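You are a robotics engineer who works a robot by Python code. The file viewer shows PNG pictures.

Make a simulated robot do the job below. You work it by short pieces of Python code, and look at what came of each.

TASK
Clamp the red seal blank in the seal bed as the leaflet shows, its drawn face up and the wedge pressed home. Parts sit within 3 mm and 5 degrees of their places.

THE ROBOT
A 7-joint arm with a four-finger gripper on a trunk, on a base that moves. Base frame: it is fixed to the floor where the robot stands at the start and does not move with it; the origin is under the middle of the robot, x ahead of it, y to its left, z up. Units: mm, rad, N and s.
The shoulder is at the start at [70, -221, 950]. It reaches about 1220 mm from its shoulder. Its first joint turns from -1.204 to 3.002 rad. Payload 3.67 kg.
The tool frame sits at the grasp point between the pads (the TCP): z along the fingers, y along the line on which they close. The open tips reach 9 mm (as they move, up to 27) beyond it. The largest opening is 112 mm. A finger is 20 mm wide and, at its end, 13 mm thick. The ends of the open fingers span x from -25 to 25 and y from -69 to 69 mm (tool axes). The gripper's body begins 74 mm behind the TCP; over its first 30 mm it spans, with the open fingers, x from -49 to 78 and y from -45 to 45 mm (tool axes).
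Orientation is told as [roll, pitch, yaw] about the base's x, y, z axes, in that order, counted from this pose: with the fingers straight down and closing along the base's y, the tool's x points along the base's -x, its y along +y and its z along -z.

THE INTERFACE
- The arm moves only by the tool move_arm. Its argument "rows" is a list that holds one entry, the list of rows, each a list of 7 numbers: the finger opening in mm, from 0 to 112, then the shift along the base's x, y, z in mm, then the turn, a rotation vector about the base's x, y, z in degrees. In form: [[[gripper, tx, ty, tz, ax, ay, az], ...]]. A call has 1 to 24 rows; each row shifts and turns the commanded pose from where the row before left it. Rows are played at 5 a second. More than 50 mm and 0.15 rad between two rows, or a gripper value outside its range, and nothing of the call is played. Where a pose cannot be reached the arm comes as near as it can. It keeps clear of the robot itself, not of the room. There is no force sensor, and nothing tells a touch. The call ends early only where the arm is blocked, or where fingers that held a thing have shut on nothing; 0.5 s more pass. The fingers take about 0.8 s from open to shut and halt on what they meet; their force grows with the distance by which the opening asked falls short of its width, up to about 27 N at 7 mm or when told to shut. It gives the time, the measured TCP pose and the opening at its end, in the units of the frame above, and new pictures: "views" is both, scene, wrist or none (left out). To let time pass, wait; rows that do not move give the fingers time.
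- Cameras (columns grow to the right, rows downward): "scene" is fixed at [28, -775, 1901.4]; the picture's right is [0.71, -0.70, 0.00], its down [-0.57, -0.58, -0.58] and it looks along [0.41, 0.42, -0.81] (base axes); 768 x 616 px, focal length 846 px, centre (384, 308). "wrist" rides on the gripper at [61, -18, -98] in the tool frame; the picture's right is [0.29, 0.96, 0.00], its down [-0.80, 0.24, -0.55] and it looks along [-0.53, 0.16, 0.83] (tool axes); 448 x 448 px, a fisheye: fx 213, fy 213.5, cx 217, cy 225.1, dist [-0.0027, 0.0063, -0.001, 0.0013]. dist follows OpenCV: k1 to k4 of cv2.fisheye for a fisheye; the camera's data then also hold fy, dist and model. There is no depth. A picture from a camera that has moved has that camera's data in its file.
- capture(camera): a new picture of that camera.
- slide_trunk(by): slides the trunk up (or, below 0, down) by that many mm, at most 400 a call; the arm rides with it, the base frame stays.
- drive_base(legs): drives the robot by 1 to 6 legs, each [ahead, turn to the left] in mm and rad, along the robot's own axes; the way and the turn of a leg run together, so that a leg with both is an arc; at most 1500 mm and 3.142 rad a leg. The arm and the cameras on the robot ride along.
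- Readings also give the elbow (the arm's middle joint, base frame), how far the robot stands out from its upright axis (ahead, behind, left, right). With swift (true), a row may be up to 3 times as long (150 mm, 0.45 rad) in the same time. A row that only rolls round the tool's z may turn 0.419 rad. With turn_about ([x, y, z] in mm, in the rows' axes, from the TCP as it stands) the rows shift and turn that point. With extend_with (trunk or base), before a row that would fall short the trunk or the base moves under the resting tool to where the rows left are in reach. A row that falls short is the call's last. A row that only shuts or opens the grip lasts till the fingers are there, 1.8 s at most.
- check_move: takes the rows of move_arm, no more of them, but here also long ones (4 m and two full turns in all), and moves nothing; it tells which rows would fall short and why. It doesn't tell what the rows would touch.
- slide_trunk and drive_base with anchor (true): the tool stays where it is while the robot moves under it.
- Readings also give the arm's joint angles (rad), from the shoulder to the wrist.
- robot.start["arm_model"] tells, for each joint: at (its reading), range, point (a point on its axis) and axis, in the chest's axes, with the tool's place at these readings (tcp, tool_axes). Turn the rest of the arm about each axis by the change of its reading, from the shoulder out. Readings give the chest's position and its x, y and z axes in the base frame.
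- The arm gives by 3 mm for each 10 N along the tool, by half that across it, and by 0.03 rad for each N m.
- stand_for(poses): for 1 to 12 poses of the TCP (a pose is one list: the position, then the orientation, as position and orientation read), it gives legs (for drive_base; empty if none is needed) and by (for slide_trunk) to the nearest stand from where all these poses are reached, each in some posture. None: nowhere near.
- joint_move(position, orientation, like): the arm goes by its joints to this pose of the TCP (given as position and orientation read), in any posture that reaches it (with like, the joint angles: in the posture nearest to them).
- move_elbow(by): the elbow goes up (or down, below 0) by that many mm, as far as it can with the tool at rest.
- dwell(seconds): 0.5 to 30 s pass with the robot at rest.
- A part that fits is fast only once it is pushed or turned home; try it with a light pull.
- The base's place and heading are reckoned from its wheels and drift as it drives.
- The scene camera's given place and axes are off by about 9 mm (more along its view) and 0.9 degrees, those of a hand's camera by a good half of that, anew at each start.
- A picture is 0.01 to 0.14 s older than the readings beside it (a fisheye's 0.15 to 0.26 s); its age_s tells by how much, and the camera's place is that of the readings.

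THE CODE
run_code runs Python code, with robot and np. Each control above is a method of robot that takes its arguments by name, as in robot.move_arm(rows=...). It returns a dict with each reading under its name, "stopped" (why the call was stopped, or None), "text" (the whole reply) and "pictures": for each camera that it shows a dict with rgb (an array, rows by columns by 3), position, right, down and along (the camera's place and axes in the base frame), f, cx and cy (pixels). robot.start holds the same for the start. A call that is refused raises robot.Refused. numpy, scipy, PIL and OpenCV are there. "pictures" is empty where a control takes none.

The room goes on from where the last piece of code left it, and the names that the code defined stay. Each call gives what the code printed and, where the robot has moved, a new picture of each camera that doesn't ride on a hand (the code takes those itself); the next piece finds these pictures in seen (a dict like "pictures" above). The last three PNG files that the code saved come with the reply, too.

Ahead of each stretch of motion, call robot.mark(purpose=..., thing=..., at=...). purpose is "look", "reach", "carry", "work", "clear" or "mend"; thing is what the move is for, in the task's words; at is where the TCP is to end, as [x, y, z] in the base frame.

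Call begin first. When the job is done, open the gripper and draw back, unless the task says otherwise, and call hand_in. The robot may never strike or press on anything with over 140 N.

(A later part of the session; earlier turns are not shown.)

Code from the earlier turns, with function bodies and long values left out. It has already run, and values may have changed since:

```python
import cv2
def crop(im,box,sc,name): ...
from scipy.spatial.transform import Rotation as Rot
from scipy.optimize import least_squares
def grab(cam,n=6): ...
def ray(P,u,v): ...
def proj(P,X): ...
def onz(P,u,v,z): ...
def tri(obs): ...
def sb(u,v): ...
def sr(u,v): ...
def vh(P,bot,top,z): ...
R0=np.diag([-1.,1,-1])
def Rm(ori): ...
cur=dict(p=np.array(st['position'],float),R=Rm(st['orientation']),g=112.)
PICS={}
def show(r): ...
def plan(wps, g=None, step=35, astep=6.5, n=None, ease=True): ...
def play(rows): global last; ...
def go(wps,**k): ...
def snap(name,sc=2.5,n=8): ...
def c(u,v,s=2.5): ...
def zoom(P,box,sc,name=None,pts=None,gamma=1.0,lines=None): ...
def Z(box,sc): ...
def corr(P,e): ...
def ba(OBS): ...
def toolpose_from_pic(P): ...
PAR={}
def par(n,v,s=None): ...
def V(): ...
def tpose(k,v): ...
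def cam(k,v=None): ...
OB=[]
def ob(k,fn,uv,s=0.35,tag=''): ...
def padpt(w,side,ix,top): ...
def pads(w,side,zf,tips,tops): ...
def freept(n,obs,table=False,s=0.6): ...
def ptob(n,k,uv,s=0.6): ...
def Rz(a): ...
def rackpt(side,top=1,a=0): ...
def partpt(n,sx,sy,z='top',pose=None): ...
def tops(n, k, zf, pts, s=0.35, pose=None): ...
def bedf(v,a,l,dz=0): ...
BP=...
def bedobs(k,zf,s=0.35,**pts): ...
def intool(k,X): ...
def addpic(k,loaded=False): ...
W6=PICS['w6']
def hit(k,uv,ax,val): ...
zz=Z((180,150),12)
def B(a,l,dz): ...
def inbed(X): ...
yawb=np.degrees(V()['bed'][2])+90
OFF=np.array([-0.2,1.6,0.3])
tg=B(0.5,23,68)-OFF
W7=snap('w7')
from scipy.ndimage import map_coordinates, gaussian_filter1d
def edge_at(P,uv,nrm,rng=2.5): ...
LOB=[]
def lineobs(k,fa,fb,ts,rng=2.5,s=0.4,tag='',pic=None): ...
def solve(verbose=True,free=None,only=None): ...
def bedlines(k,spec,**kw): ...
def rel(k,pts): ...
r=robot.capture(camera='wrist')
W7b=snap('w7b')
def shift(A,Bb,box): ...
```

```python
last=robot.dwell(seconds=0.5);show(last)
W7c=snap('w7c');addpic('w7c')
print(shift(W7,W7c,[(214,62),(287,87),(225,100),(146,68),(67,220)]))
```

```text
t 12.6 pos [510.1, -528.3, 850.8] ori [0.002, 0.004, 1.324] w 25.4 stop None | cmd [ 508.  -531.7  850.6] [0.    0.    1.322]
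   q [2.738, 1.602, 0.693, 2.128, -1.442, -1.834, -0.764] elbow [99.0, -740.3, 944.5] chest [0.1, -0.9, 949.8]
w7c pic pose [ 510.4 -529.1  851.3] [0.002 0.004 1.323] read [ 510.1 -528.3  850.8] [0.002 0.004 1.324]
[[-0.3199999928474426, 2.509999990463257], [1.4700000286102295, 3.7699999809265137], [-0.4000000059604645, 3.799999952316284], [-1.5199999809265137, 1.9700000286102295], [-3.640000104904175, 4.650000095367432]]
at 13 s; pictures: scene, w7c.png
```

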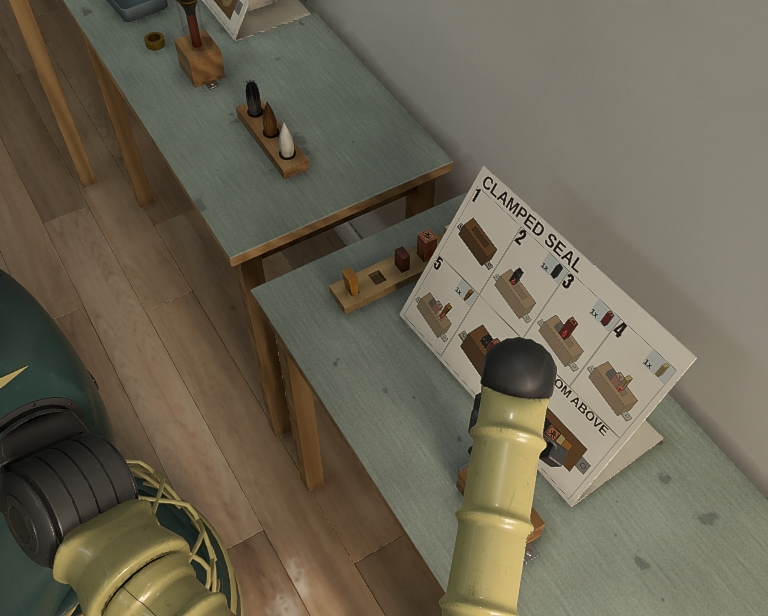

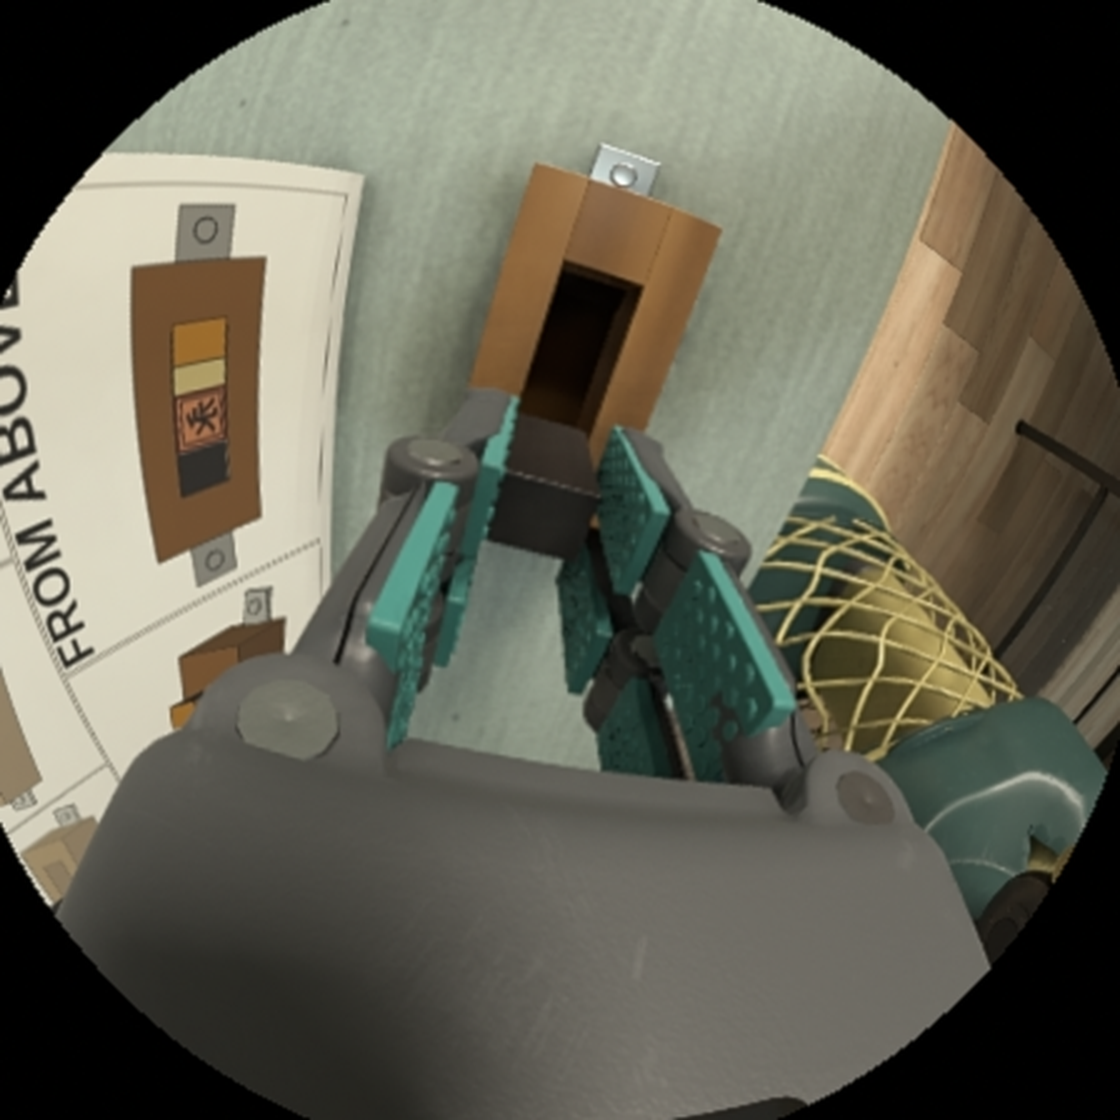

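```python
del PAR['e_w7b']
for k in ['w1','w2','w3','w4','w6']: PAR['e_'+k][2][:]=[1.5]*3+[0.003]*3
PAR['e_w7'][2][:]=[6]*3+[0.02]*3
addpic('w7c',loaded=True);PAR['e_w7c'][2][:]=[0.45]*3+[0.0012]*3
OFF=np.array([-0.4,1.2,-0.8]);addpic('w5')
z5=Z((140,120),6)
tops('dred','w5',z5,[(451,842),None,None,(419,927)])
tops('wedge','w5',z5,[None,None,(485,71),(758,161)])
tops('wedge','w5',c,[(692,292),(580,251)],0.5)
ob('w5',rackpt(-1),np.add(c(526,178),[.62,-1.28]),.5,'rack');ob('w5',rackpt(1),np.add(c(717,245),[.94,-1.12]),.5,'rack');ptob('lbl','w5',np.add(c(317,384),[0,-1]))
bedobs('w7c',c,s=0.8,fr=(535,162),nr=(722,229),sfr=(564,260),snr=(644,285))
solve(verbose=['e_w7c'])
bedlines('w7c',[('sfr','sfl',.08,.52,4),('snr','snl',.08,.6,4),('sfr','snr',.2,.8,3),('fr','fl',.05,.5,4),('nr','nl',.05,.48,4),('fr','nr',.1,.9,2)])
solve(verbose=['mount','scene','zt','rack','r_','d_','bed','bdim','tip','e_'])
rel('w7c',[[10,12.9,62],[10,-11.2,62],[-9.2,12.9,62],[-9.2,-11.2,62]])
for p in [(285,462),(715,590),(160,785),(550,885),(672,700)]: print(p,hit('tool',zz(*p),2,13.8))
for p in [(340,187),(652,275),(690,460)]: print(p,hit('tool',zz(*p),2,62))
print(intool('w5',V()['r_black'][:3]))
zoom(W7c,(180,140,260,230),12,'z2.png',gamma=0.6);
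```

```text
w7c pic pose [ 510.4 -529.1  851.3] [0.002 0.004 1.323] read [ 510.1 -528.3  850.8] [0.002 0.004 1.324]
w5 pic pose [ 674.3 -138.   807.2] [-0.001 -0.001 -0.247] read [ 675.1 -138.3  806.8] [-0.002  0.    -0.246]
e_w7c [ 0.051  0.004 -0.062  0.    -0.     0.   ] +- [0.42 0.43 0.44 0.   0.   0.  ]
cost 106.0 tool 0.42 ; s 0.28 ; w0 0.52 ; w1 0.23 ; w2 0.28 ; w3 0.26 ; w4 0.3 ; w6 0.17 ; w7 0.09 ; w5 0.33 ; w7c 0.23 ; 
w7c sfr-sfl [0.2, 0.3, 0.2, 0.3]
w7c snr-snl [-0.2, -0.2, -0.1, -0.2]
w7c sfr-snr [0.1, 0.1, 0.1]
w7c fr-fl [0.5, 0.7, 0.2, 0.4]
w7c nr-nl [-0.2, 0.0, -0.3, -0.1]
w7c fr-nr [0.0, -0.2]
mount [-0.701  0.018 -2.553  0.004  0.009  0.008] +- [0.34 0.25 0.68 0.   0.   0.  ]
scene [-0.594 -5.355  6.13   0.006  0.017  0.011] +- [4.14 4.64 2.48 0.   0.   0.  ]
e_w0 [ 0.101 -0.04   0.1   -0.    -0.    -0.001] +- [0.54 0.55 0.57 0.   0.   0.  ]
e_w1 [-0.091  0.613  0.204  0.002 -0.    -0.002] +- [0.83 0.85 1.01 0.   0.   0.  ]
e_w2 [ 0.074  0.957  0.174 -0.001  0.     0.004] +- [0.54 0.56 0.62 0.   0.   0.  ]
e_w3 [-0.323  0.624  0.181 -0.002  0.002 -0.001] +- [0.46 0.46 0.52 0.   0.   0.  ]
tip112 [9.062] +- [0.5]
tip80 [21.01] +- [0.54]
tip48 [26.26] +- [0.56]
zt [736.819] +- [0.99]
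rack [ 596.978 -118.14    -0.249   54.642   20.05 ] +- [0.53 0.5  0.01 0.33 0.84]
r_wedge [ 622.277 -124.332  802.013   -0.25 ] +- [0.49 0.46 0.94 0.  ]
d_wedge [16.514 23.97 ] +- [0.15 0.17]
r_black [ 673.729 -137.806  793.384   -0.246] +- [0.59 0.47 1.   0.01]
d_black [19.405 24.392] +- [0.2  0.21]
r_dred [ 722.042 -150.433  793.507   -0.245] +- [0.69 0.48 0.96 0.01]
d_dred [15.656 24.172] +- [0.23 0.21]
r_seal [ 770.474 -163.049  807.101   -0.24 ] +- [0.81 0.53 1.03 0.01]
d_seal [25.308 24.982] +- [0.44 0.32]
e_w4 [-0.273 -0.119  0.698  0.     0.    -0.   ] +- [0.44 0.46 0.52 0.   0.   0.  ]
bed [ 501.086 -552.355   -0.249  783.046] +- [0.44 0.52 0.   1.09]
bdim [ 59.964 124.655  25.76   35.3   -35.423  30.853 -23.444] +- [0.28 0.46 0.16 0.23 0.18 1.03 0.33]
e_w6 [-0.995 -0.206 -0.342 -0.    -0.     0.002] +- [0.53 0.54 0.72 0.   0.   0.  ]
e_w7 [ 1.786  3.298  5.713  0.007  0.004 -0.009] +- [1.17 1.21 1.22 0.01 0.01 0.  ]
e_w7c [ 0.009 -0.006 -0.237  0.    -0.    -0.   ] +- [0.42 0.43 0.44 0.   0.   0.  ]
e_w5 [ 0.085 -0.317  0.097  0.    -0.     0.001] +- [0.43 0.46 0.47 0.   0.   0.  ]
cost 107.7 tool 0.42 ; s 0.28 ; w0 0.52 ; w1 0.22 ; w2 0.28 ; w3 0.26 ; w4 0.3 ; w6 0.17 ; w7 0.09 ; w5 0.33 ; w7c 0.11 ; 
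tcp in bed [ 3.09 25.18 67.77] rot [-0.22  0.1   0.05]
   [10, 12.9, 62] [-9.91 14.93  5.83]
   [10, -11.2, 62] [14.19 14.95  5.79]
   [-9.2, 12.9, 62] [-9.93 34.13  5.76]
   [-9.2, -11.2, 62] [14.17 34.15  5.71]
(285, 462) [ 10.65 -10.37  13.8 ]
(715, 590) [10.01 12.02 13.8 ]
(160, 785) [ -8.78 -11.98  13.8 ]
(550, 885) [-9.01  9.44 13.8 ]
(672, 700) [ 3.45 12.   13.8 ]
(340, 187) [10.05 -8.78 62.  ]
(652, 275) [10.04 12.87 62.  ]
(690, 460) [-2.07 19.73 62.  ]
[ 1.161  0.403 13.598]
at 13 s; pictures: z2.png
```

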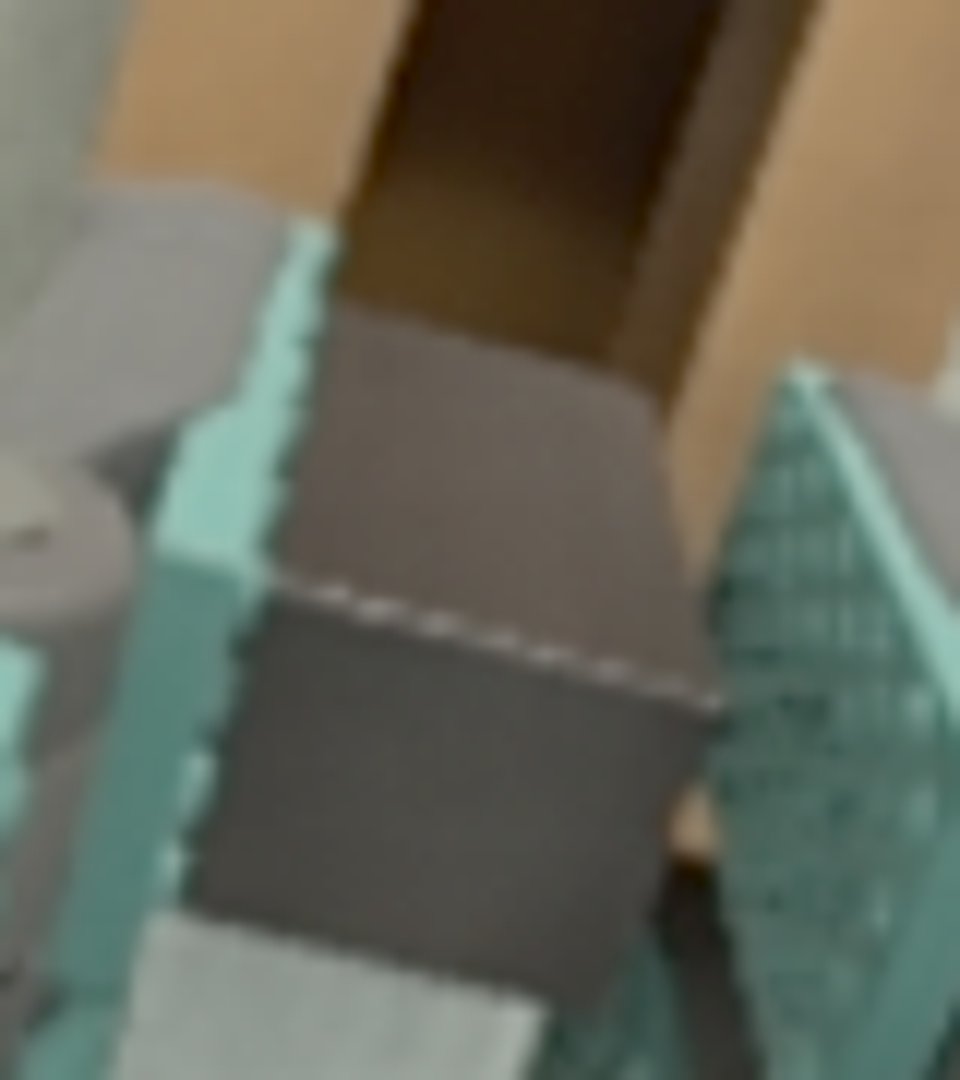

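```python
def dB(a,l,z): return Rz(V()['bed'][2])@np.array([a,l,z],float)
def rowB(a=0,l=0,z=0,g=None,rot=(0,0,0)): return [float(cur['g'] if g is None else g),*map(float,dB(a,l,z)),*map(float,dB(*rot))]
def loc(k,spec,rng=(4,1.5)):
    addpic(k,loaded=True);PAR['e_'+k][2][:]=[0.7]*3+[0.0015]*3
    for r_ in rng:
        LOB[:]=[o for o in LOB if o[0]!=k]
        bedlines(k,spec,rng=r_);solve(verbose=['e_'+k],free=['e_'+k],only=[k])
SP=lambda t:[('sfr','sfl',.08,t,4),('snr','snl',.08,t,4),('sfr','snr',.2,.8,3),('fr','fl',.05,.2+t*.55,4),('nr','nl',.05,.2+t*.53,4),('fr','nr',.1,.9,2)]
play([rowB(-2.15,-2,-3),rowB()])
snap('w8');loc('w8',SP(.48))
rel('w8',[[10,12.9,62],[10,-11.2,62],[-9.2,12.9,62],[-9.2,-11.2,62]])
zoom(PICS['w8'],(180,140,260,230),12,'z2.png',gamma=0.6);
```

```text
t 13.2 pos [509.0, -529.6, 847.2] ori [0.002, 0.004, 1.324] w 25.4 stop None | cmd [ 505.5 -533.1  847.6] [0.    0.    1.322]
   q [2.737, 1.613, 0.693, 2.133, -1.45, -1.836, -0.766] elbow [98.2, -740.9, 942.8] chest [0.1, -0.9, 949.8]
w8 pic pose [ 508.7 -529.8  846.5] [0.001 0.003 1.321] read [ 509.  -529.6  847.2] [0.002 0.004 1.324]
w8 sfr-sfl [0.8, 0.8, 0.8, 0.7]
w8 snr-snl [0.8, 0.9, 0.8, 0.8]
w8 sfr-snr [0.5, 0.6, 0.6]
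w8 fr-fl [0.8, 0.7, 0.5, 0.5]
w8 nr-nl [1.0, 1.2, 1.0, 1.1]
w8 fr-nr [0.8, 0.6]
e_w8 [-0.613 -0.272  0.645 -0.     0.    -0.   ] +- [0.15 0.17 0.45 0.   0.   0.  ]
cost 1.6 w8 0.07 ; 
w8 sfr-sfl [0.0, 0.0, 0.0, 0.0]
w8 snr-snl [-0.1, 0.0, -0.1, 0.0]
w8 sfr-snr [0.0, 0.1, 0.0]
w8 fr-fl [0.1, 0.0, -0.2, -0.3]
w8 nr-nl [0.1, 0.3, 0.0, 0.1]
w8 fr-nr [0.2, 0.0]
e_w8 [-0.599 -0.302  0.676 -0.     0.    -0.   ] +- [0.15 0.17 0.46 0.   0.   0.  ]
cost 1.8 w8 0.08 ; 
tcp in bed [ 1.46 23.41 64.5 ] rot [-0.21  0.09 -0.01]
   [10, 12.9, 62] [-11.53  13.18   2.56]
   [10, -11.2, 62] [12.57 13.18  2.52]
   [-9.2, 12.9, 62] [-11.53  32.38   2.49]
   [-9.2, -11.2, 62] [12.57 32.38  2.45]
at 13 s; pictures: scene, w8.png, z2.png
```

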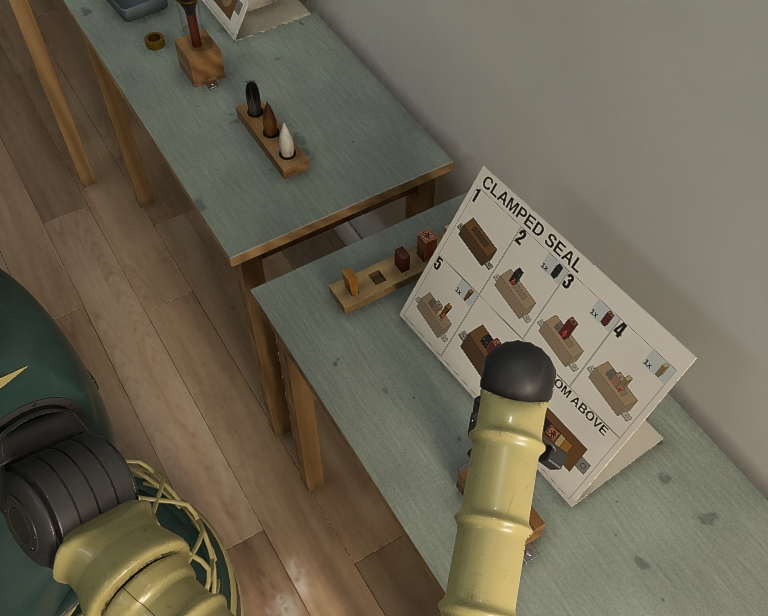

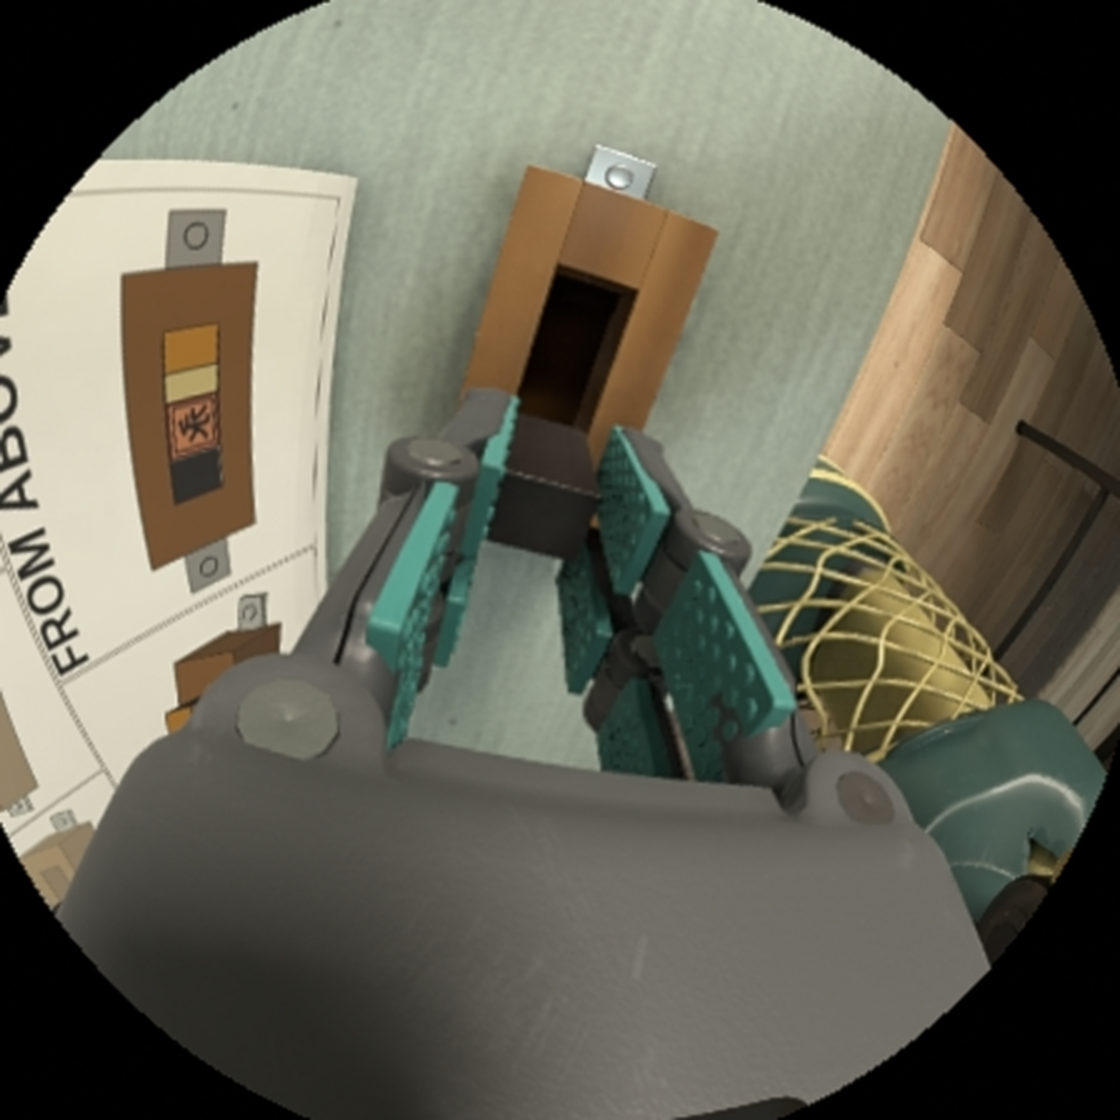

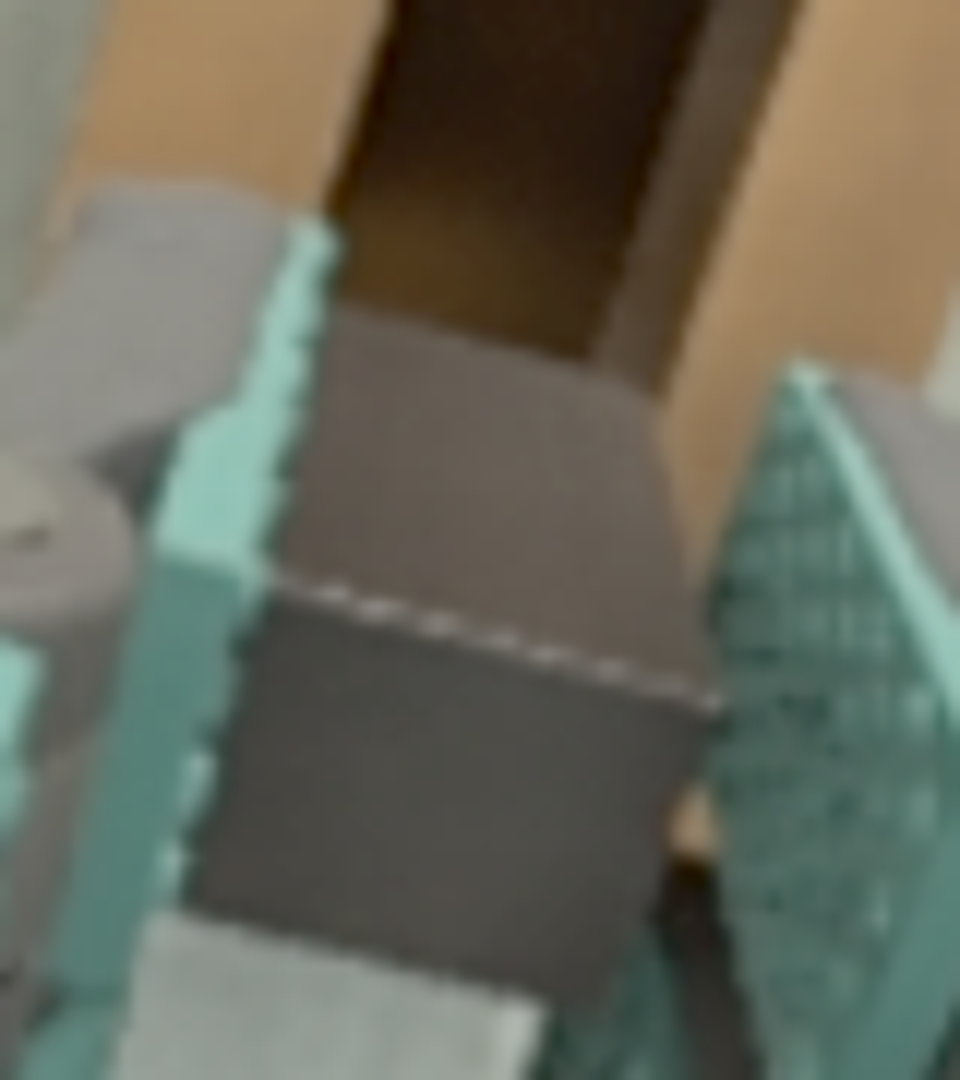

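```python
play([rowB(-0.6,0,-1.5),rowB(0,0,-3),rowB(0,0,-4),rowB()])
snap('w9');loc('w9',SP(.46))
rel('w9',[[10,12.9,62],[10,-11.2,62],[-9.2,12.9,62],[-9.2,-11.2,62]])
zoom(PICS['w9'],(180,140,260,230),12,'z2.png',gamma=0.6);
import os
os.remove('w9.png')
```

```text
t 14.2 pos [507.4, -531.2, 839.2] ori [0.002, 0.004, 1.324] w 25.4 stop None | cmd [ 504.9 -533.   839.1] [0.    0.    1.322]
   q [2.66, 1.621, 0.754, 2.14, -1.463, -1.826, -0.77] elbow [91.7, -742.0, 938.4] chest [0.1, -1.0, 950.2]
w9 pic pose [ 507.  -529.9  838.6] [0.003 0.004 1.321] read [ 507.4 -531.2  839.2] [0.002 0.004 1.324]
w9 sfr-sfl [0.8, 0.7, 0.7, 0.9]
w9 snr-snl [0.3, 0.3, 0.4, 0.4]
w9 sfr-snr [-0.2, -0.1, -0.0]
w9 fr-fl [1.1, 1.3, 1.0, 0.9]
w9 nr-nl [0.3, 0.4, -0.2, 0.2]
w9 fr-nr [-0.4, -0.4]
e_w9 [-0.514  0.214 -1.15   0.     0.    -0.   ] +- [0.14 0.15 0.45 0.   0.   0.  ]
cost 3.0 w9 0.11 ; 
w9 sfr-sfl [0.0, 0.0, 0.0, 0.2]
w9 snr-snl [-0.2, -0.1, -0.1, -0.1]
w9 sfr-snr [-0.1, 0.0, 0.1]
w9 fr-fl [0.2, 0.3, 0.0, 0.0]
w9 nr-nl [0.0, 0.2, -0.4, 0.0]
w9 fr-nr [0.0, 0.0]
e_w9 [-0.501  0.213 -1.08   0.     0.    -0.   ] +- [0.14 0.15 0.44 0.   0.   0.  ]
cost 2.9 w9 0.11 ; 
tcp in bed [ 0.01 22.74 54.79] rot [-0.21  0.15 -0.01]
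   [10, 12.9, 62] [-13.06  12.51  -7.14]
   [10, -11.2, 62] [11.04 12.51 -7.2 ]
   [-9.2, 12.9, 62] [-13.05  31.71  -7.21]
   [-9.2, -11.2, 62] [11.05 31.71 -7.27]
at 14 s; pictures: scene, z2.png
```

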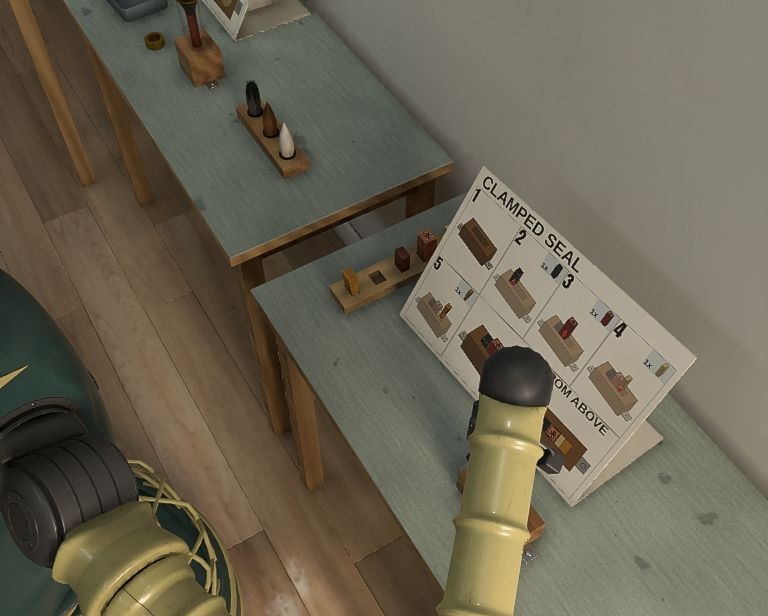

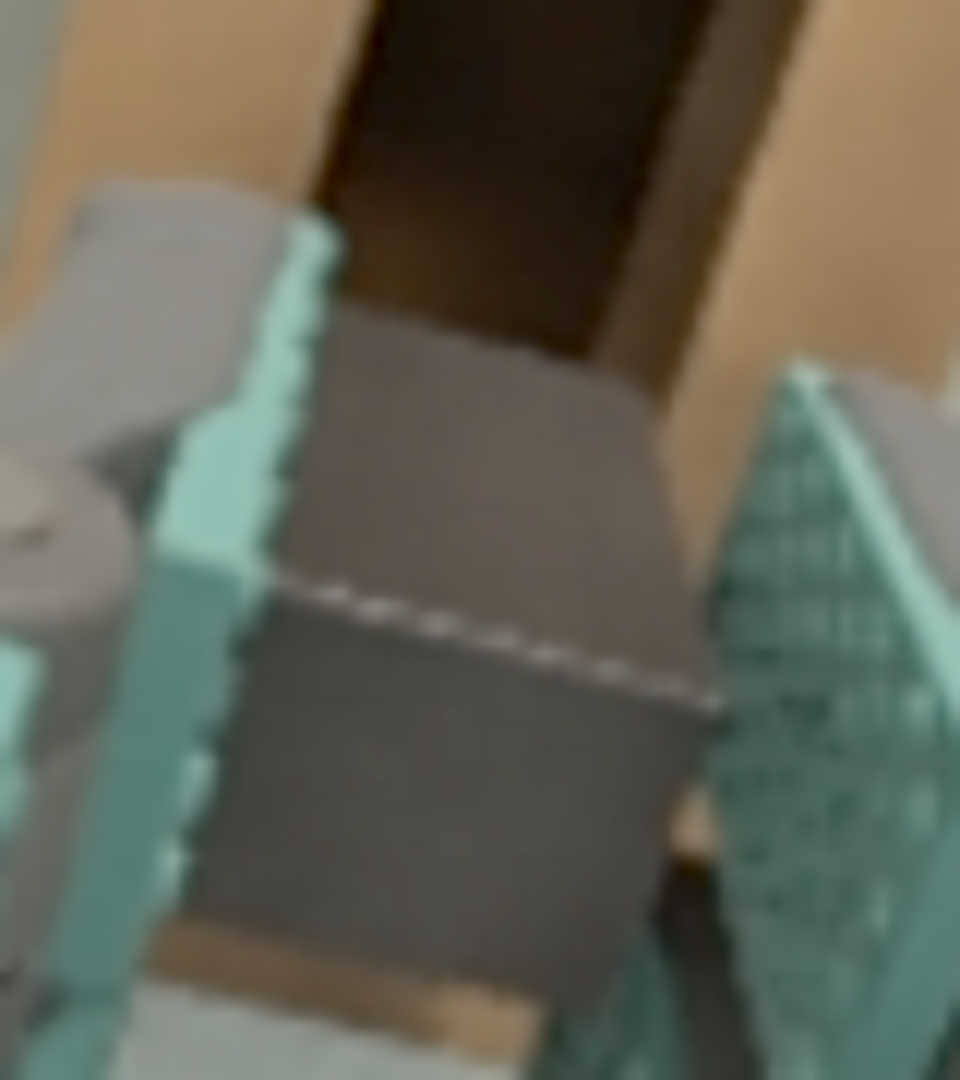

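```python
play([rowB(0.6,0.5,-7),rowB(0,1,-8),rowB(0,1.5,-5),rowB(0,1.0,-2.5),rowB()])
snap('w10');loc('w10',SP(.40))
rel('w10',[[10,12.9,62],[10,-11.2,62],[-9.2,12.9,62],[-9.2,-11.2,62]])
zoom(PICS['w10'],(180,140,260,230),12,'z2.png',gamma=0.6);
```

```text
t 15.4 pos [507.5, -526.6, 815.7] ori [0.002, 0.004, 1.324] w 25.4 stop None | cmd [ 506.4 -529.3  816.6] [0.    0.    1.322]
   q [2.637, 1.63, 0.73, 2.152, -1.492, -1.791, -0.768] elbow [93.2, -740.9, 931.3] chest [0.1, -1.0, 950.3]
w10 pic pose [ 507.3 -526.4  814.5] [0.002 0.003 1.323] read [ 507.5 -526.6  815.7] [0.002 0.004 1.324]
w10 sfr-sfl [-0.0, -0.1, -0.1, -0.1]
w10 snr-snl [-0.1, -0.2, -0.1, -0.1]
w10 sfr-snr [2.1, 2.1, 2.0]
w10 fr-fl [-0.2, -0.0, -0.2, -0.3]
w10 nr-nl [0.2, 0.3, 0.3, 0.3]
w10 fr-nr [2.4, 2.1]
e_w10 [-0.229 -1.275  0.429 -0.     0.    -0.   ] +- [0.12 0.13 0.33 0.   0.   0.  ]
cost 2.7 w10 0.09 ; 
w10 sfr-sfl [0.1, 0.0, 0.0, 0.0]
w10 snr-snl [-0.2, -0.3, -0.2, -0.1]
w10 sfr-snr [0.0, 0.0, -0.1]
w10 fr-fl [0.0, 0.0, -0.1, -0.1]
w10 nr-nl [0.1, 0.2, 0.2, 0.1]
w10 fr-nr [0.2, 0.1]
e_w10 [-0.209 -1.272  0.483 -0.     0.    -0.   ] +- [0.12 0.13 0.33 0.   0.   0.  ]
cost 2.8 w10 0.09 ; 
tcp in bed [-0.13 25.33 32.52] rot [-0.21  0.11  0.07]
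   [10, 12.9, 62] [-13.14  15.09 -29.42]
   [10, -11.2, 62] [ 10.96  15.12 -29.46]
   [-9.2, 12.9, 62] [-13.16  34.29 -29.49]
   [-9.2, -11.2, 62] [ 10.94  34.32 -29.53]
at 15 s; pictures: scene, w10.png, z2.png
```

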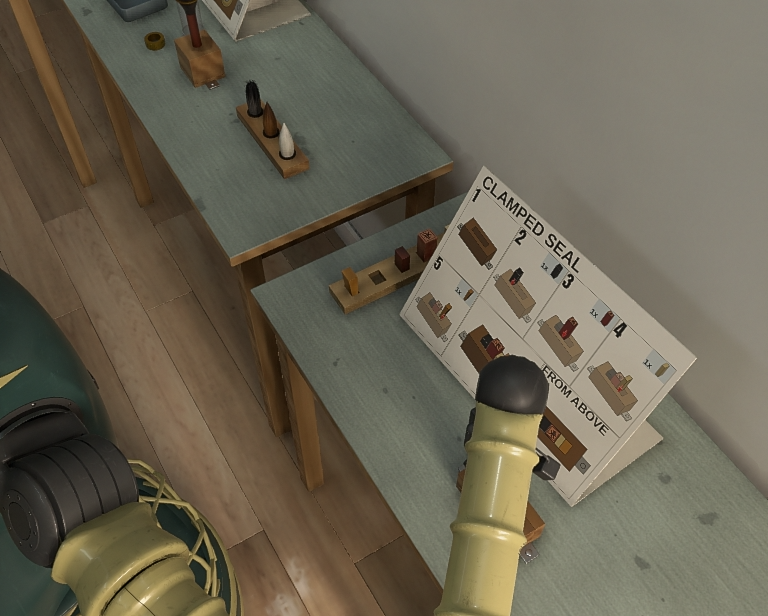

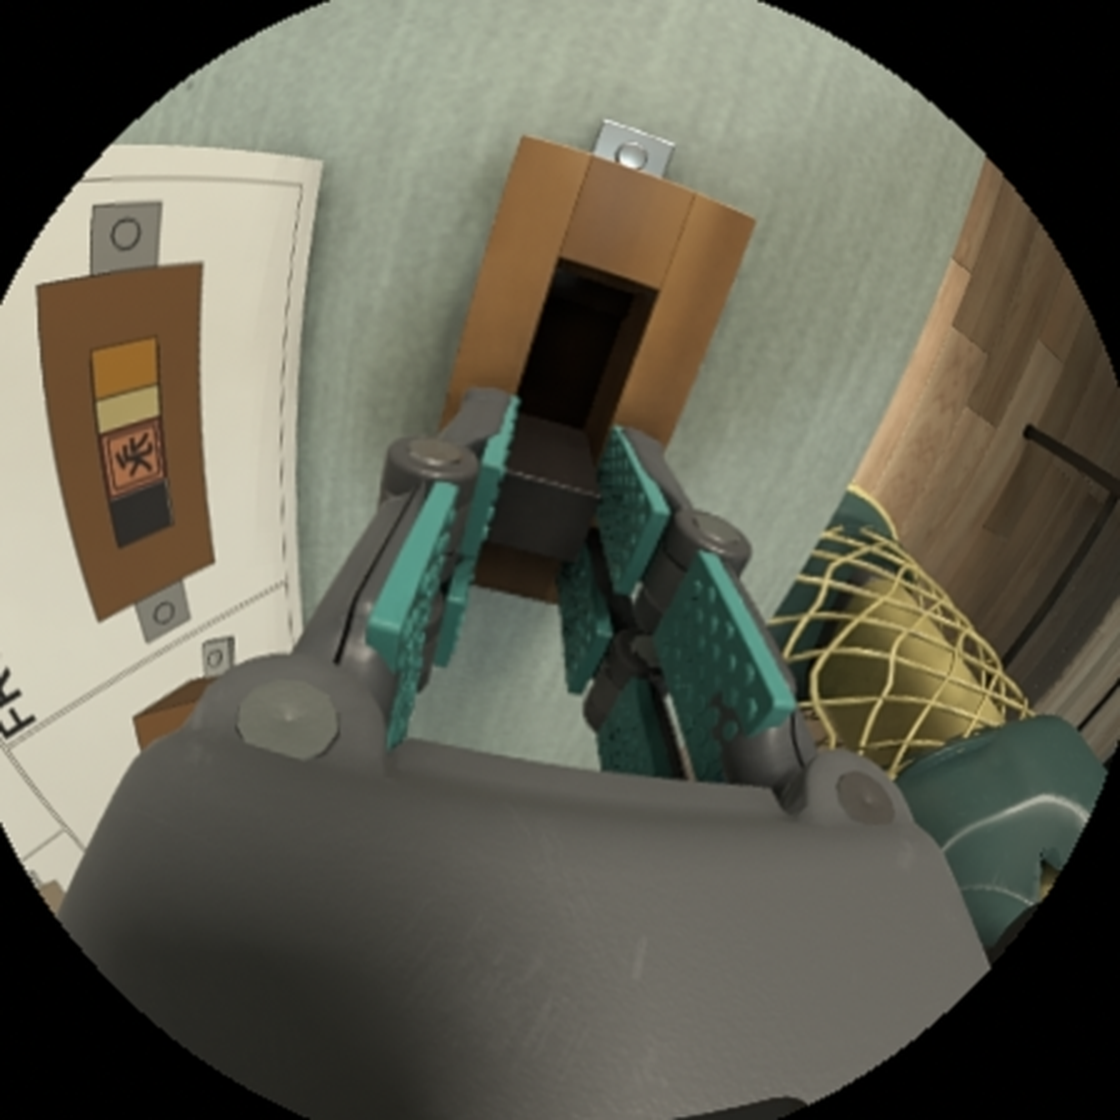

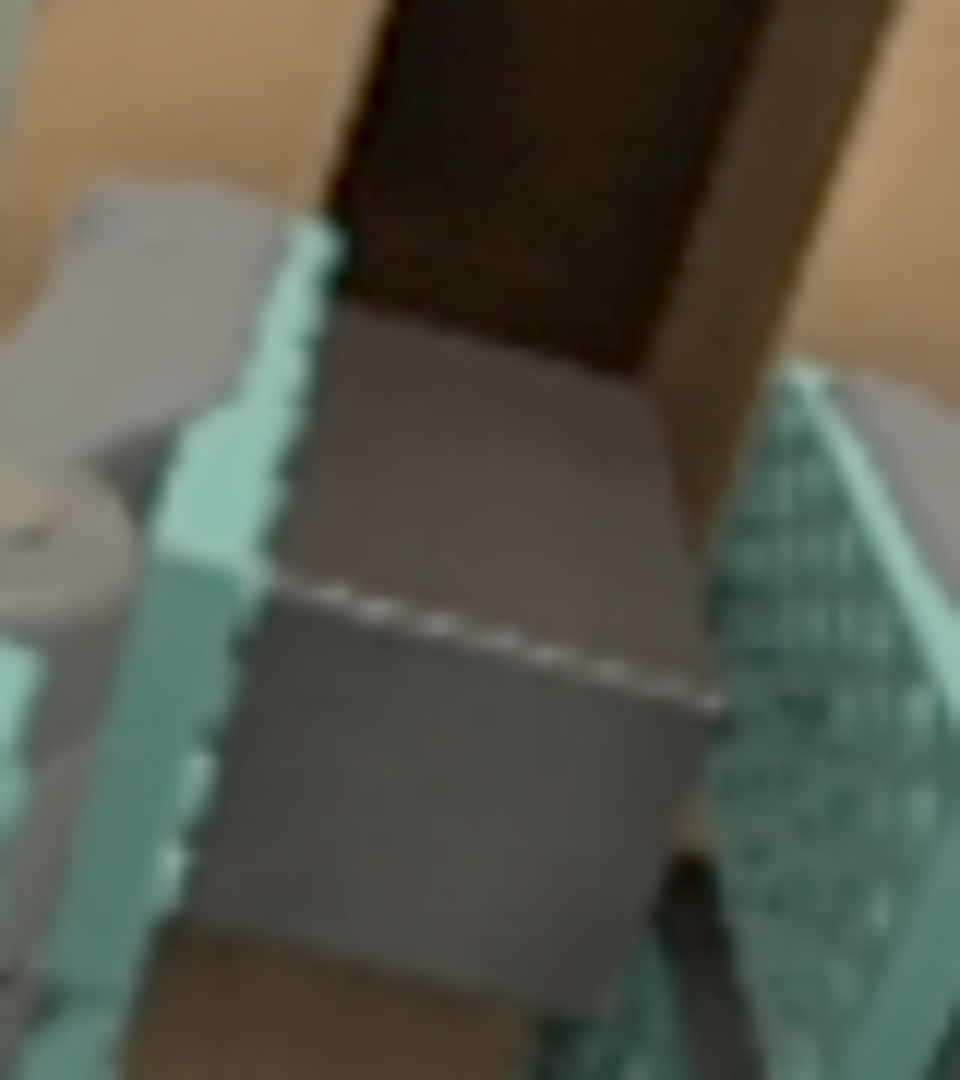

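```python
play([rowB(0.5,1.6,-1.5)])
robot.mark(purpose='clear',thing='black block',at=[float(x) for x in cur['p']+[0,0,45]])
play([rowB(g=42)])
snap('w11');loc('w11',SP(.40));rel('w11',[])
zoom(PICS['w11'],(170,140,270,250),10,'z2.png',gamma=0.5);
# leaflet geometry
Sc=cam('s');bl=V()['p_lbl'];br=onz(Sc,571.3,506.5,bl[2]);ex=(br-bl)/np.linalg.norm(br-bl)
o,d=ray(Sc,483,165.3);tl=o+d*((bl-o)@ex)/(d@ex);o,d=ray(Sc,696.5,357.5);tr=o+d*(tl[2]-o[2])/d[2]
print(bl,br,tl,tr,np.linalg.norm(br-bl),np.linalg.norm(tl-bl))
LP=np.array([bl+(br-bl)*a+(tl-bl)*b for a in np.linspace(0,1,60) for b in np.linspace(0,1.02,60)])
def clear(Q,g=42,held=0):
    out=[]
    boxes=[([-25,-g/2-22,-74],[25,g/2+22,27]),([-52,-47,-170],[52,47,-74]),([50,-40,-135],[95,10,-80]),([-48,-48,-270],[48,48,-170]),([-27,-13,0],[13,13,held])]
    for q in Q:
        X=(LP-q[:3])@Rm(np.radians(q[3:]))
        out.append(round(min(np.linalg.norm(np.maximum(np.maximum(np.array(lo)-X,X-np.array(hi)),0),axis=1).min() for lo,hi in boxes)))
    return out
p0=cur['p'].copy()
rows,Q=plan([(p0+[0,0,28],yawb),(p0+[8,40,62],yawb-8),((590,-260,895),20),((690,-146,880),-10),((767,-162.5,852),-14)],step=36,astep=7)
print(len(rows),clear(Q));print(np.abs(rows).max(0), np.linalg.norm(np.array(rows)[:,1:4],axis=1).max())
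```

```text
t 15.9 pos [508.0, -526.7, 814.8] ori [0.002, 0.006, 1.324] w 25.4 stop None | cmd [ 507.3 -527.8  815.1] [0.    0.    1.322]
   q [2.635, 1.627, 0.728, 2.152, -1.492, -1.789, -0.766] elbow [90.6, -741.9, 933.8] chest [-0.1, -1.1, 950.3]
t 16.4 pos [507.9, -526.1, 815.3] ori [-0.001, -0.001, 1.325] w 42.5 stop None | cmd [ 507.3 -527.8  815.1] [0.    0.    1.322]
   q [2.637, 1.63, 0.73, 2.154, -1.492, -1.784, -0.766] elbow [90.8, -742.6, 931.4] chest [0.1, -0.9, 950.3]
w11 pic pose [ 508.2 -525.7  815.1] [-0.001 -0.004  1.323] read [ 507.9 -526.1  815.3] [-0.001 -0.001  1.325]
w11 sfr-sfl [0.7, 0.6, 0.5, 0.5]
w11 snr-snl [-0.0, -0.1, -0.1, 0.1]
w11 sfr-snr [0.3, 0.2, 0.3]
w11 fr-fl [0.7, 1.0, 0.9, 0.6]
w11 nr-nl [-0.0, 0.1, -0.2, 0.1]
w11 fr-nr [0.2, -0.0]
e_w11 [-0.357 -0.131 -0.915  0.    -0.    -0.   ] +- [0.12 0.12 0.34 0.   0.   0.  ]
cost 2.4 w11 0.11 ; 
w11 sfr-sfl [0.2, 0.2, 0.1, 0.1]
w11 snr-snl [-0.2, -0.3, -0.2, -0.1]
w11 sfr-snr [-0.1, -0.1, 0.0]
w11 fr-fl [0.0, 0.3, 0.2, 0.0]
w11 nr-nl [0.0, 0.1, -0.2, 0.1]
w11 fr-nr [0.1, 0.0]
e_w11 [-0.375 -0.112 -0.965  0.    -0.    -0.   ] +- [0.12 0.12 0.34 0.   0.   0.  ]
cost 2.4 w11 0.1 ; 
tcp in bed [-0.08 27.17 31.19] rot [ 0.14 -0.06  0.08]
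[ 652.076 -212.299  742.524] [ 579.178 -626.892  742.524] [ 798.452 -238.036 1003.965] [ 726.856 -651.58  1003.965] 420.95301195735675 300.731989413784
19 [60, 68, 77, 85, 88, 87, 86, 85, 82, 79, 74, 68, 60, 48, 36, 31, 31, 26, 23, 18]
[42.    24.065 36.282 18.741  0.     0.     8.334] 40.57876795784128
at 16 s; pictures: scene, w11.png, z2.png
```

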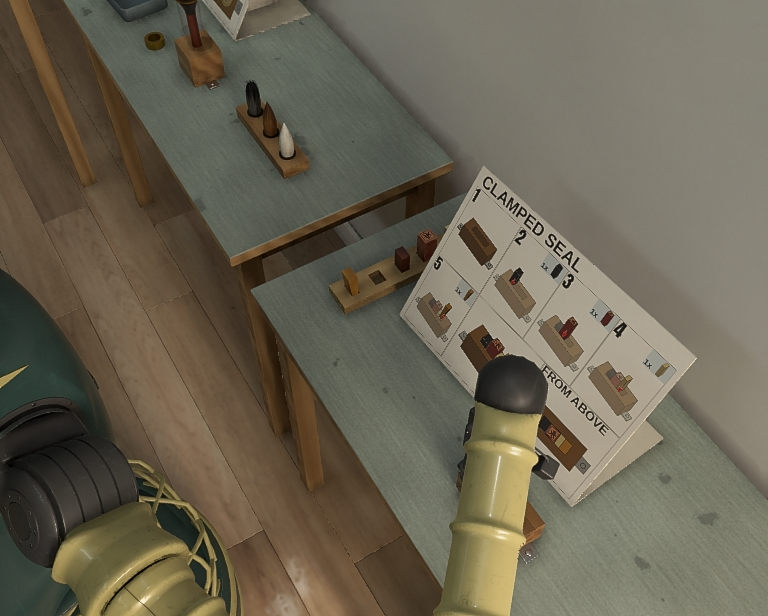

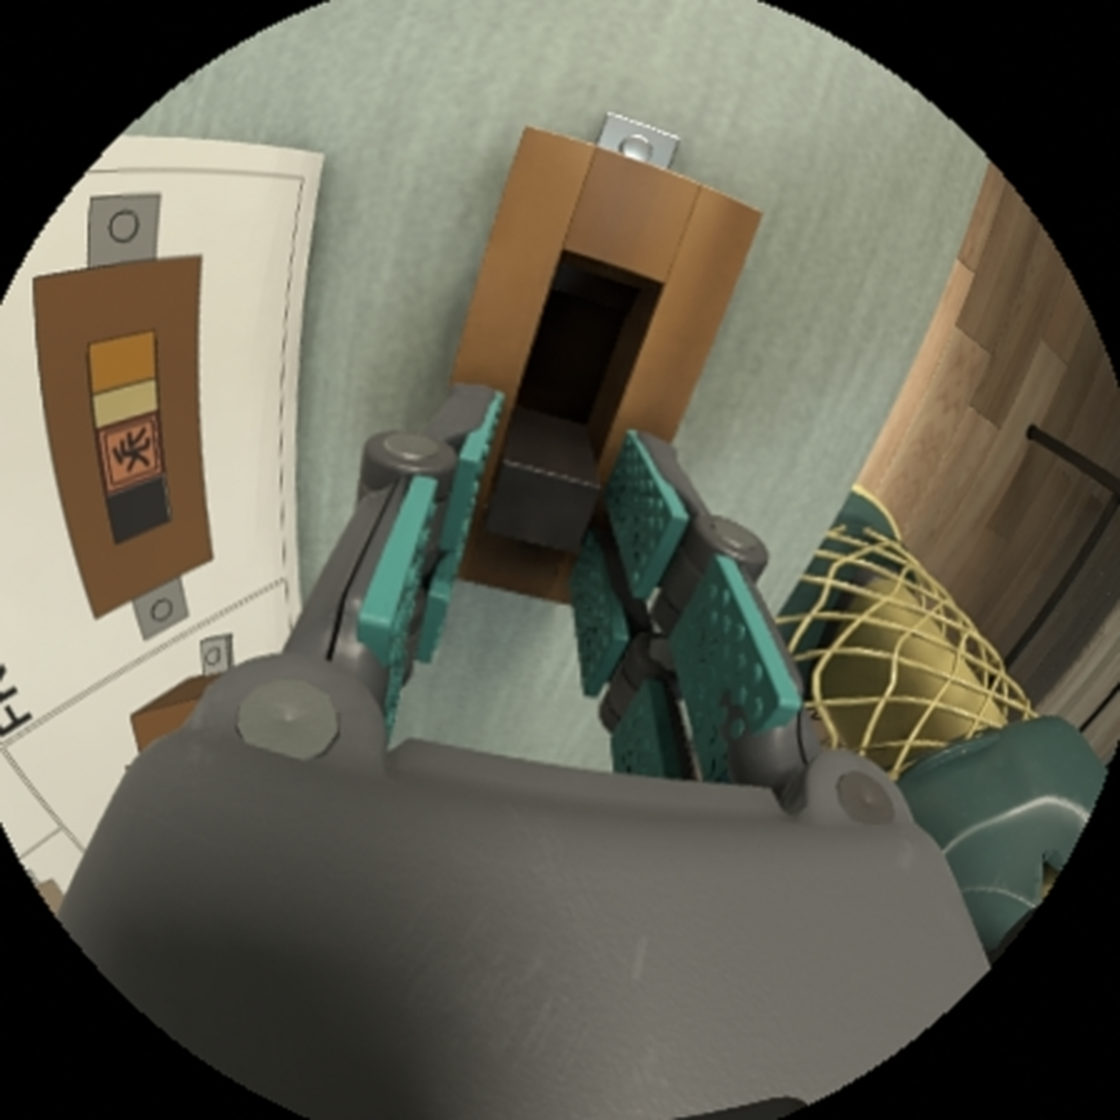

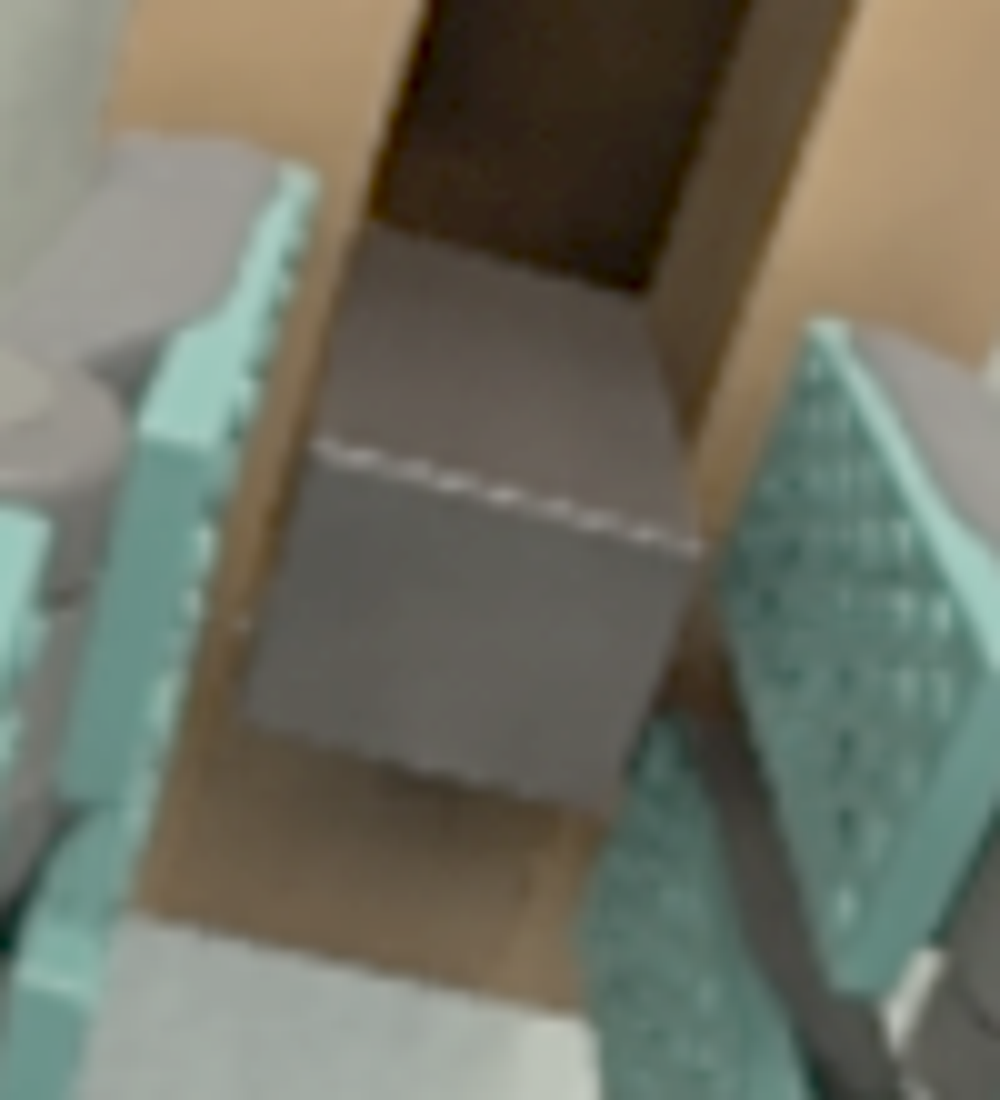

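```python
z11=Z((170,140),10)
for p in [(314,447),(706,549),(245,722),(611,817)]: print(inbed(onz(cam('w11'),*z11(*p),V()['bed'][3]+17.5)).round(1))
for p in [(135,908),(585,1018)]: print(inbed(onz(cam('w11'),*z11(*p),V()['bed'][3])).round(1))
for p in [(372,220),(648,300)]: print(inbed(onz(cam('w11'),*z11(*p),V()['bed'][3]-30.5)).round(1))
robot.mark(purpose='reach',thing='red seal blank',at=[770,-163,817])
rows,Q=plan([(p0+[0,0,28],yawb),(p0+[8,40,62],yawb-8),((590,-260,895),20),((680,-150,882),-8),((725,-146,872),-13)],step=36,astep=6.8,g=44)
print(len(rows),clear(Q,44))
play(rows+[rowB(g=44)]);snap('w12');
```

```text
[12.3 14.6 17.5]
[-11.7  14.3  17.5]
[11.7 33.5 17.5]
[-12.2  33.7  17.5]
[15.1 61.8  0. ]
[-20.9  62.2   0. ]
[ 10.5  14.6 -30.5]
[-12.4  14.7 -30.5]
18 [59, 68, 76, 84, 87, 86, 86, 84, 82, 79, 75, 69, 62, 53, 41, 33, 28, 30, 29]
t 20.7 pos [726.5, -142.6, 872.5] ori [0.003, 0.0, -0.226] w 42.5 stop None | cmd [ 725. -146.  872.] [ 0.     0.    -0.227]
   q [2.313, 0.583, 0.852, 1.812, -1.012, -1.229, 1.133] elbow [418.1, -483.9, 1237.7] chest [0.2, -0.7, 950.2]
at 21 s; pictures: scene, w12.png
```

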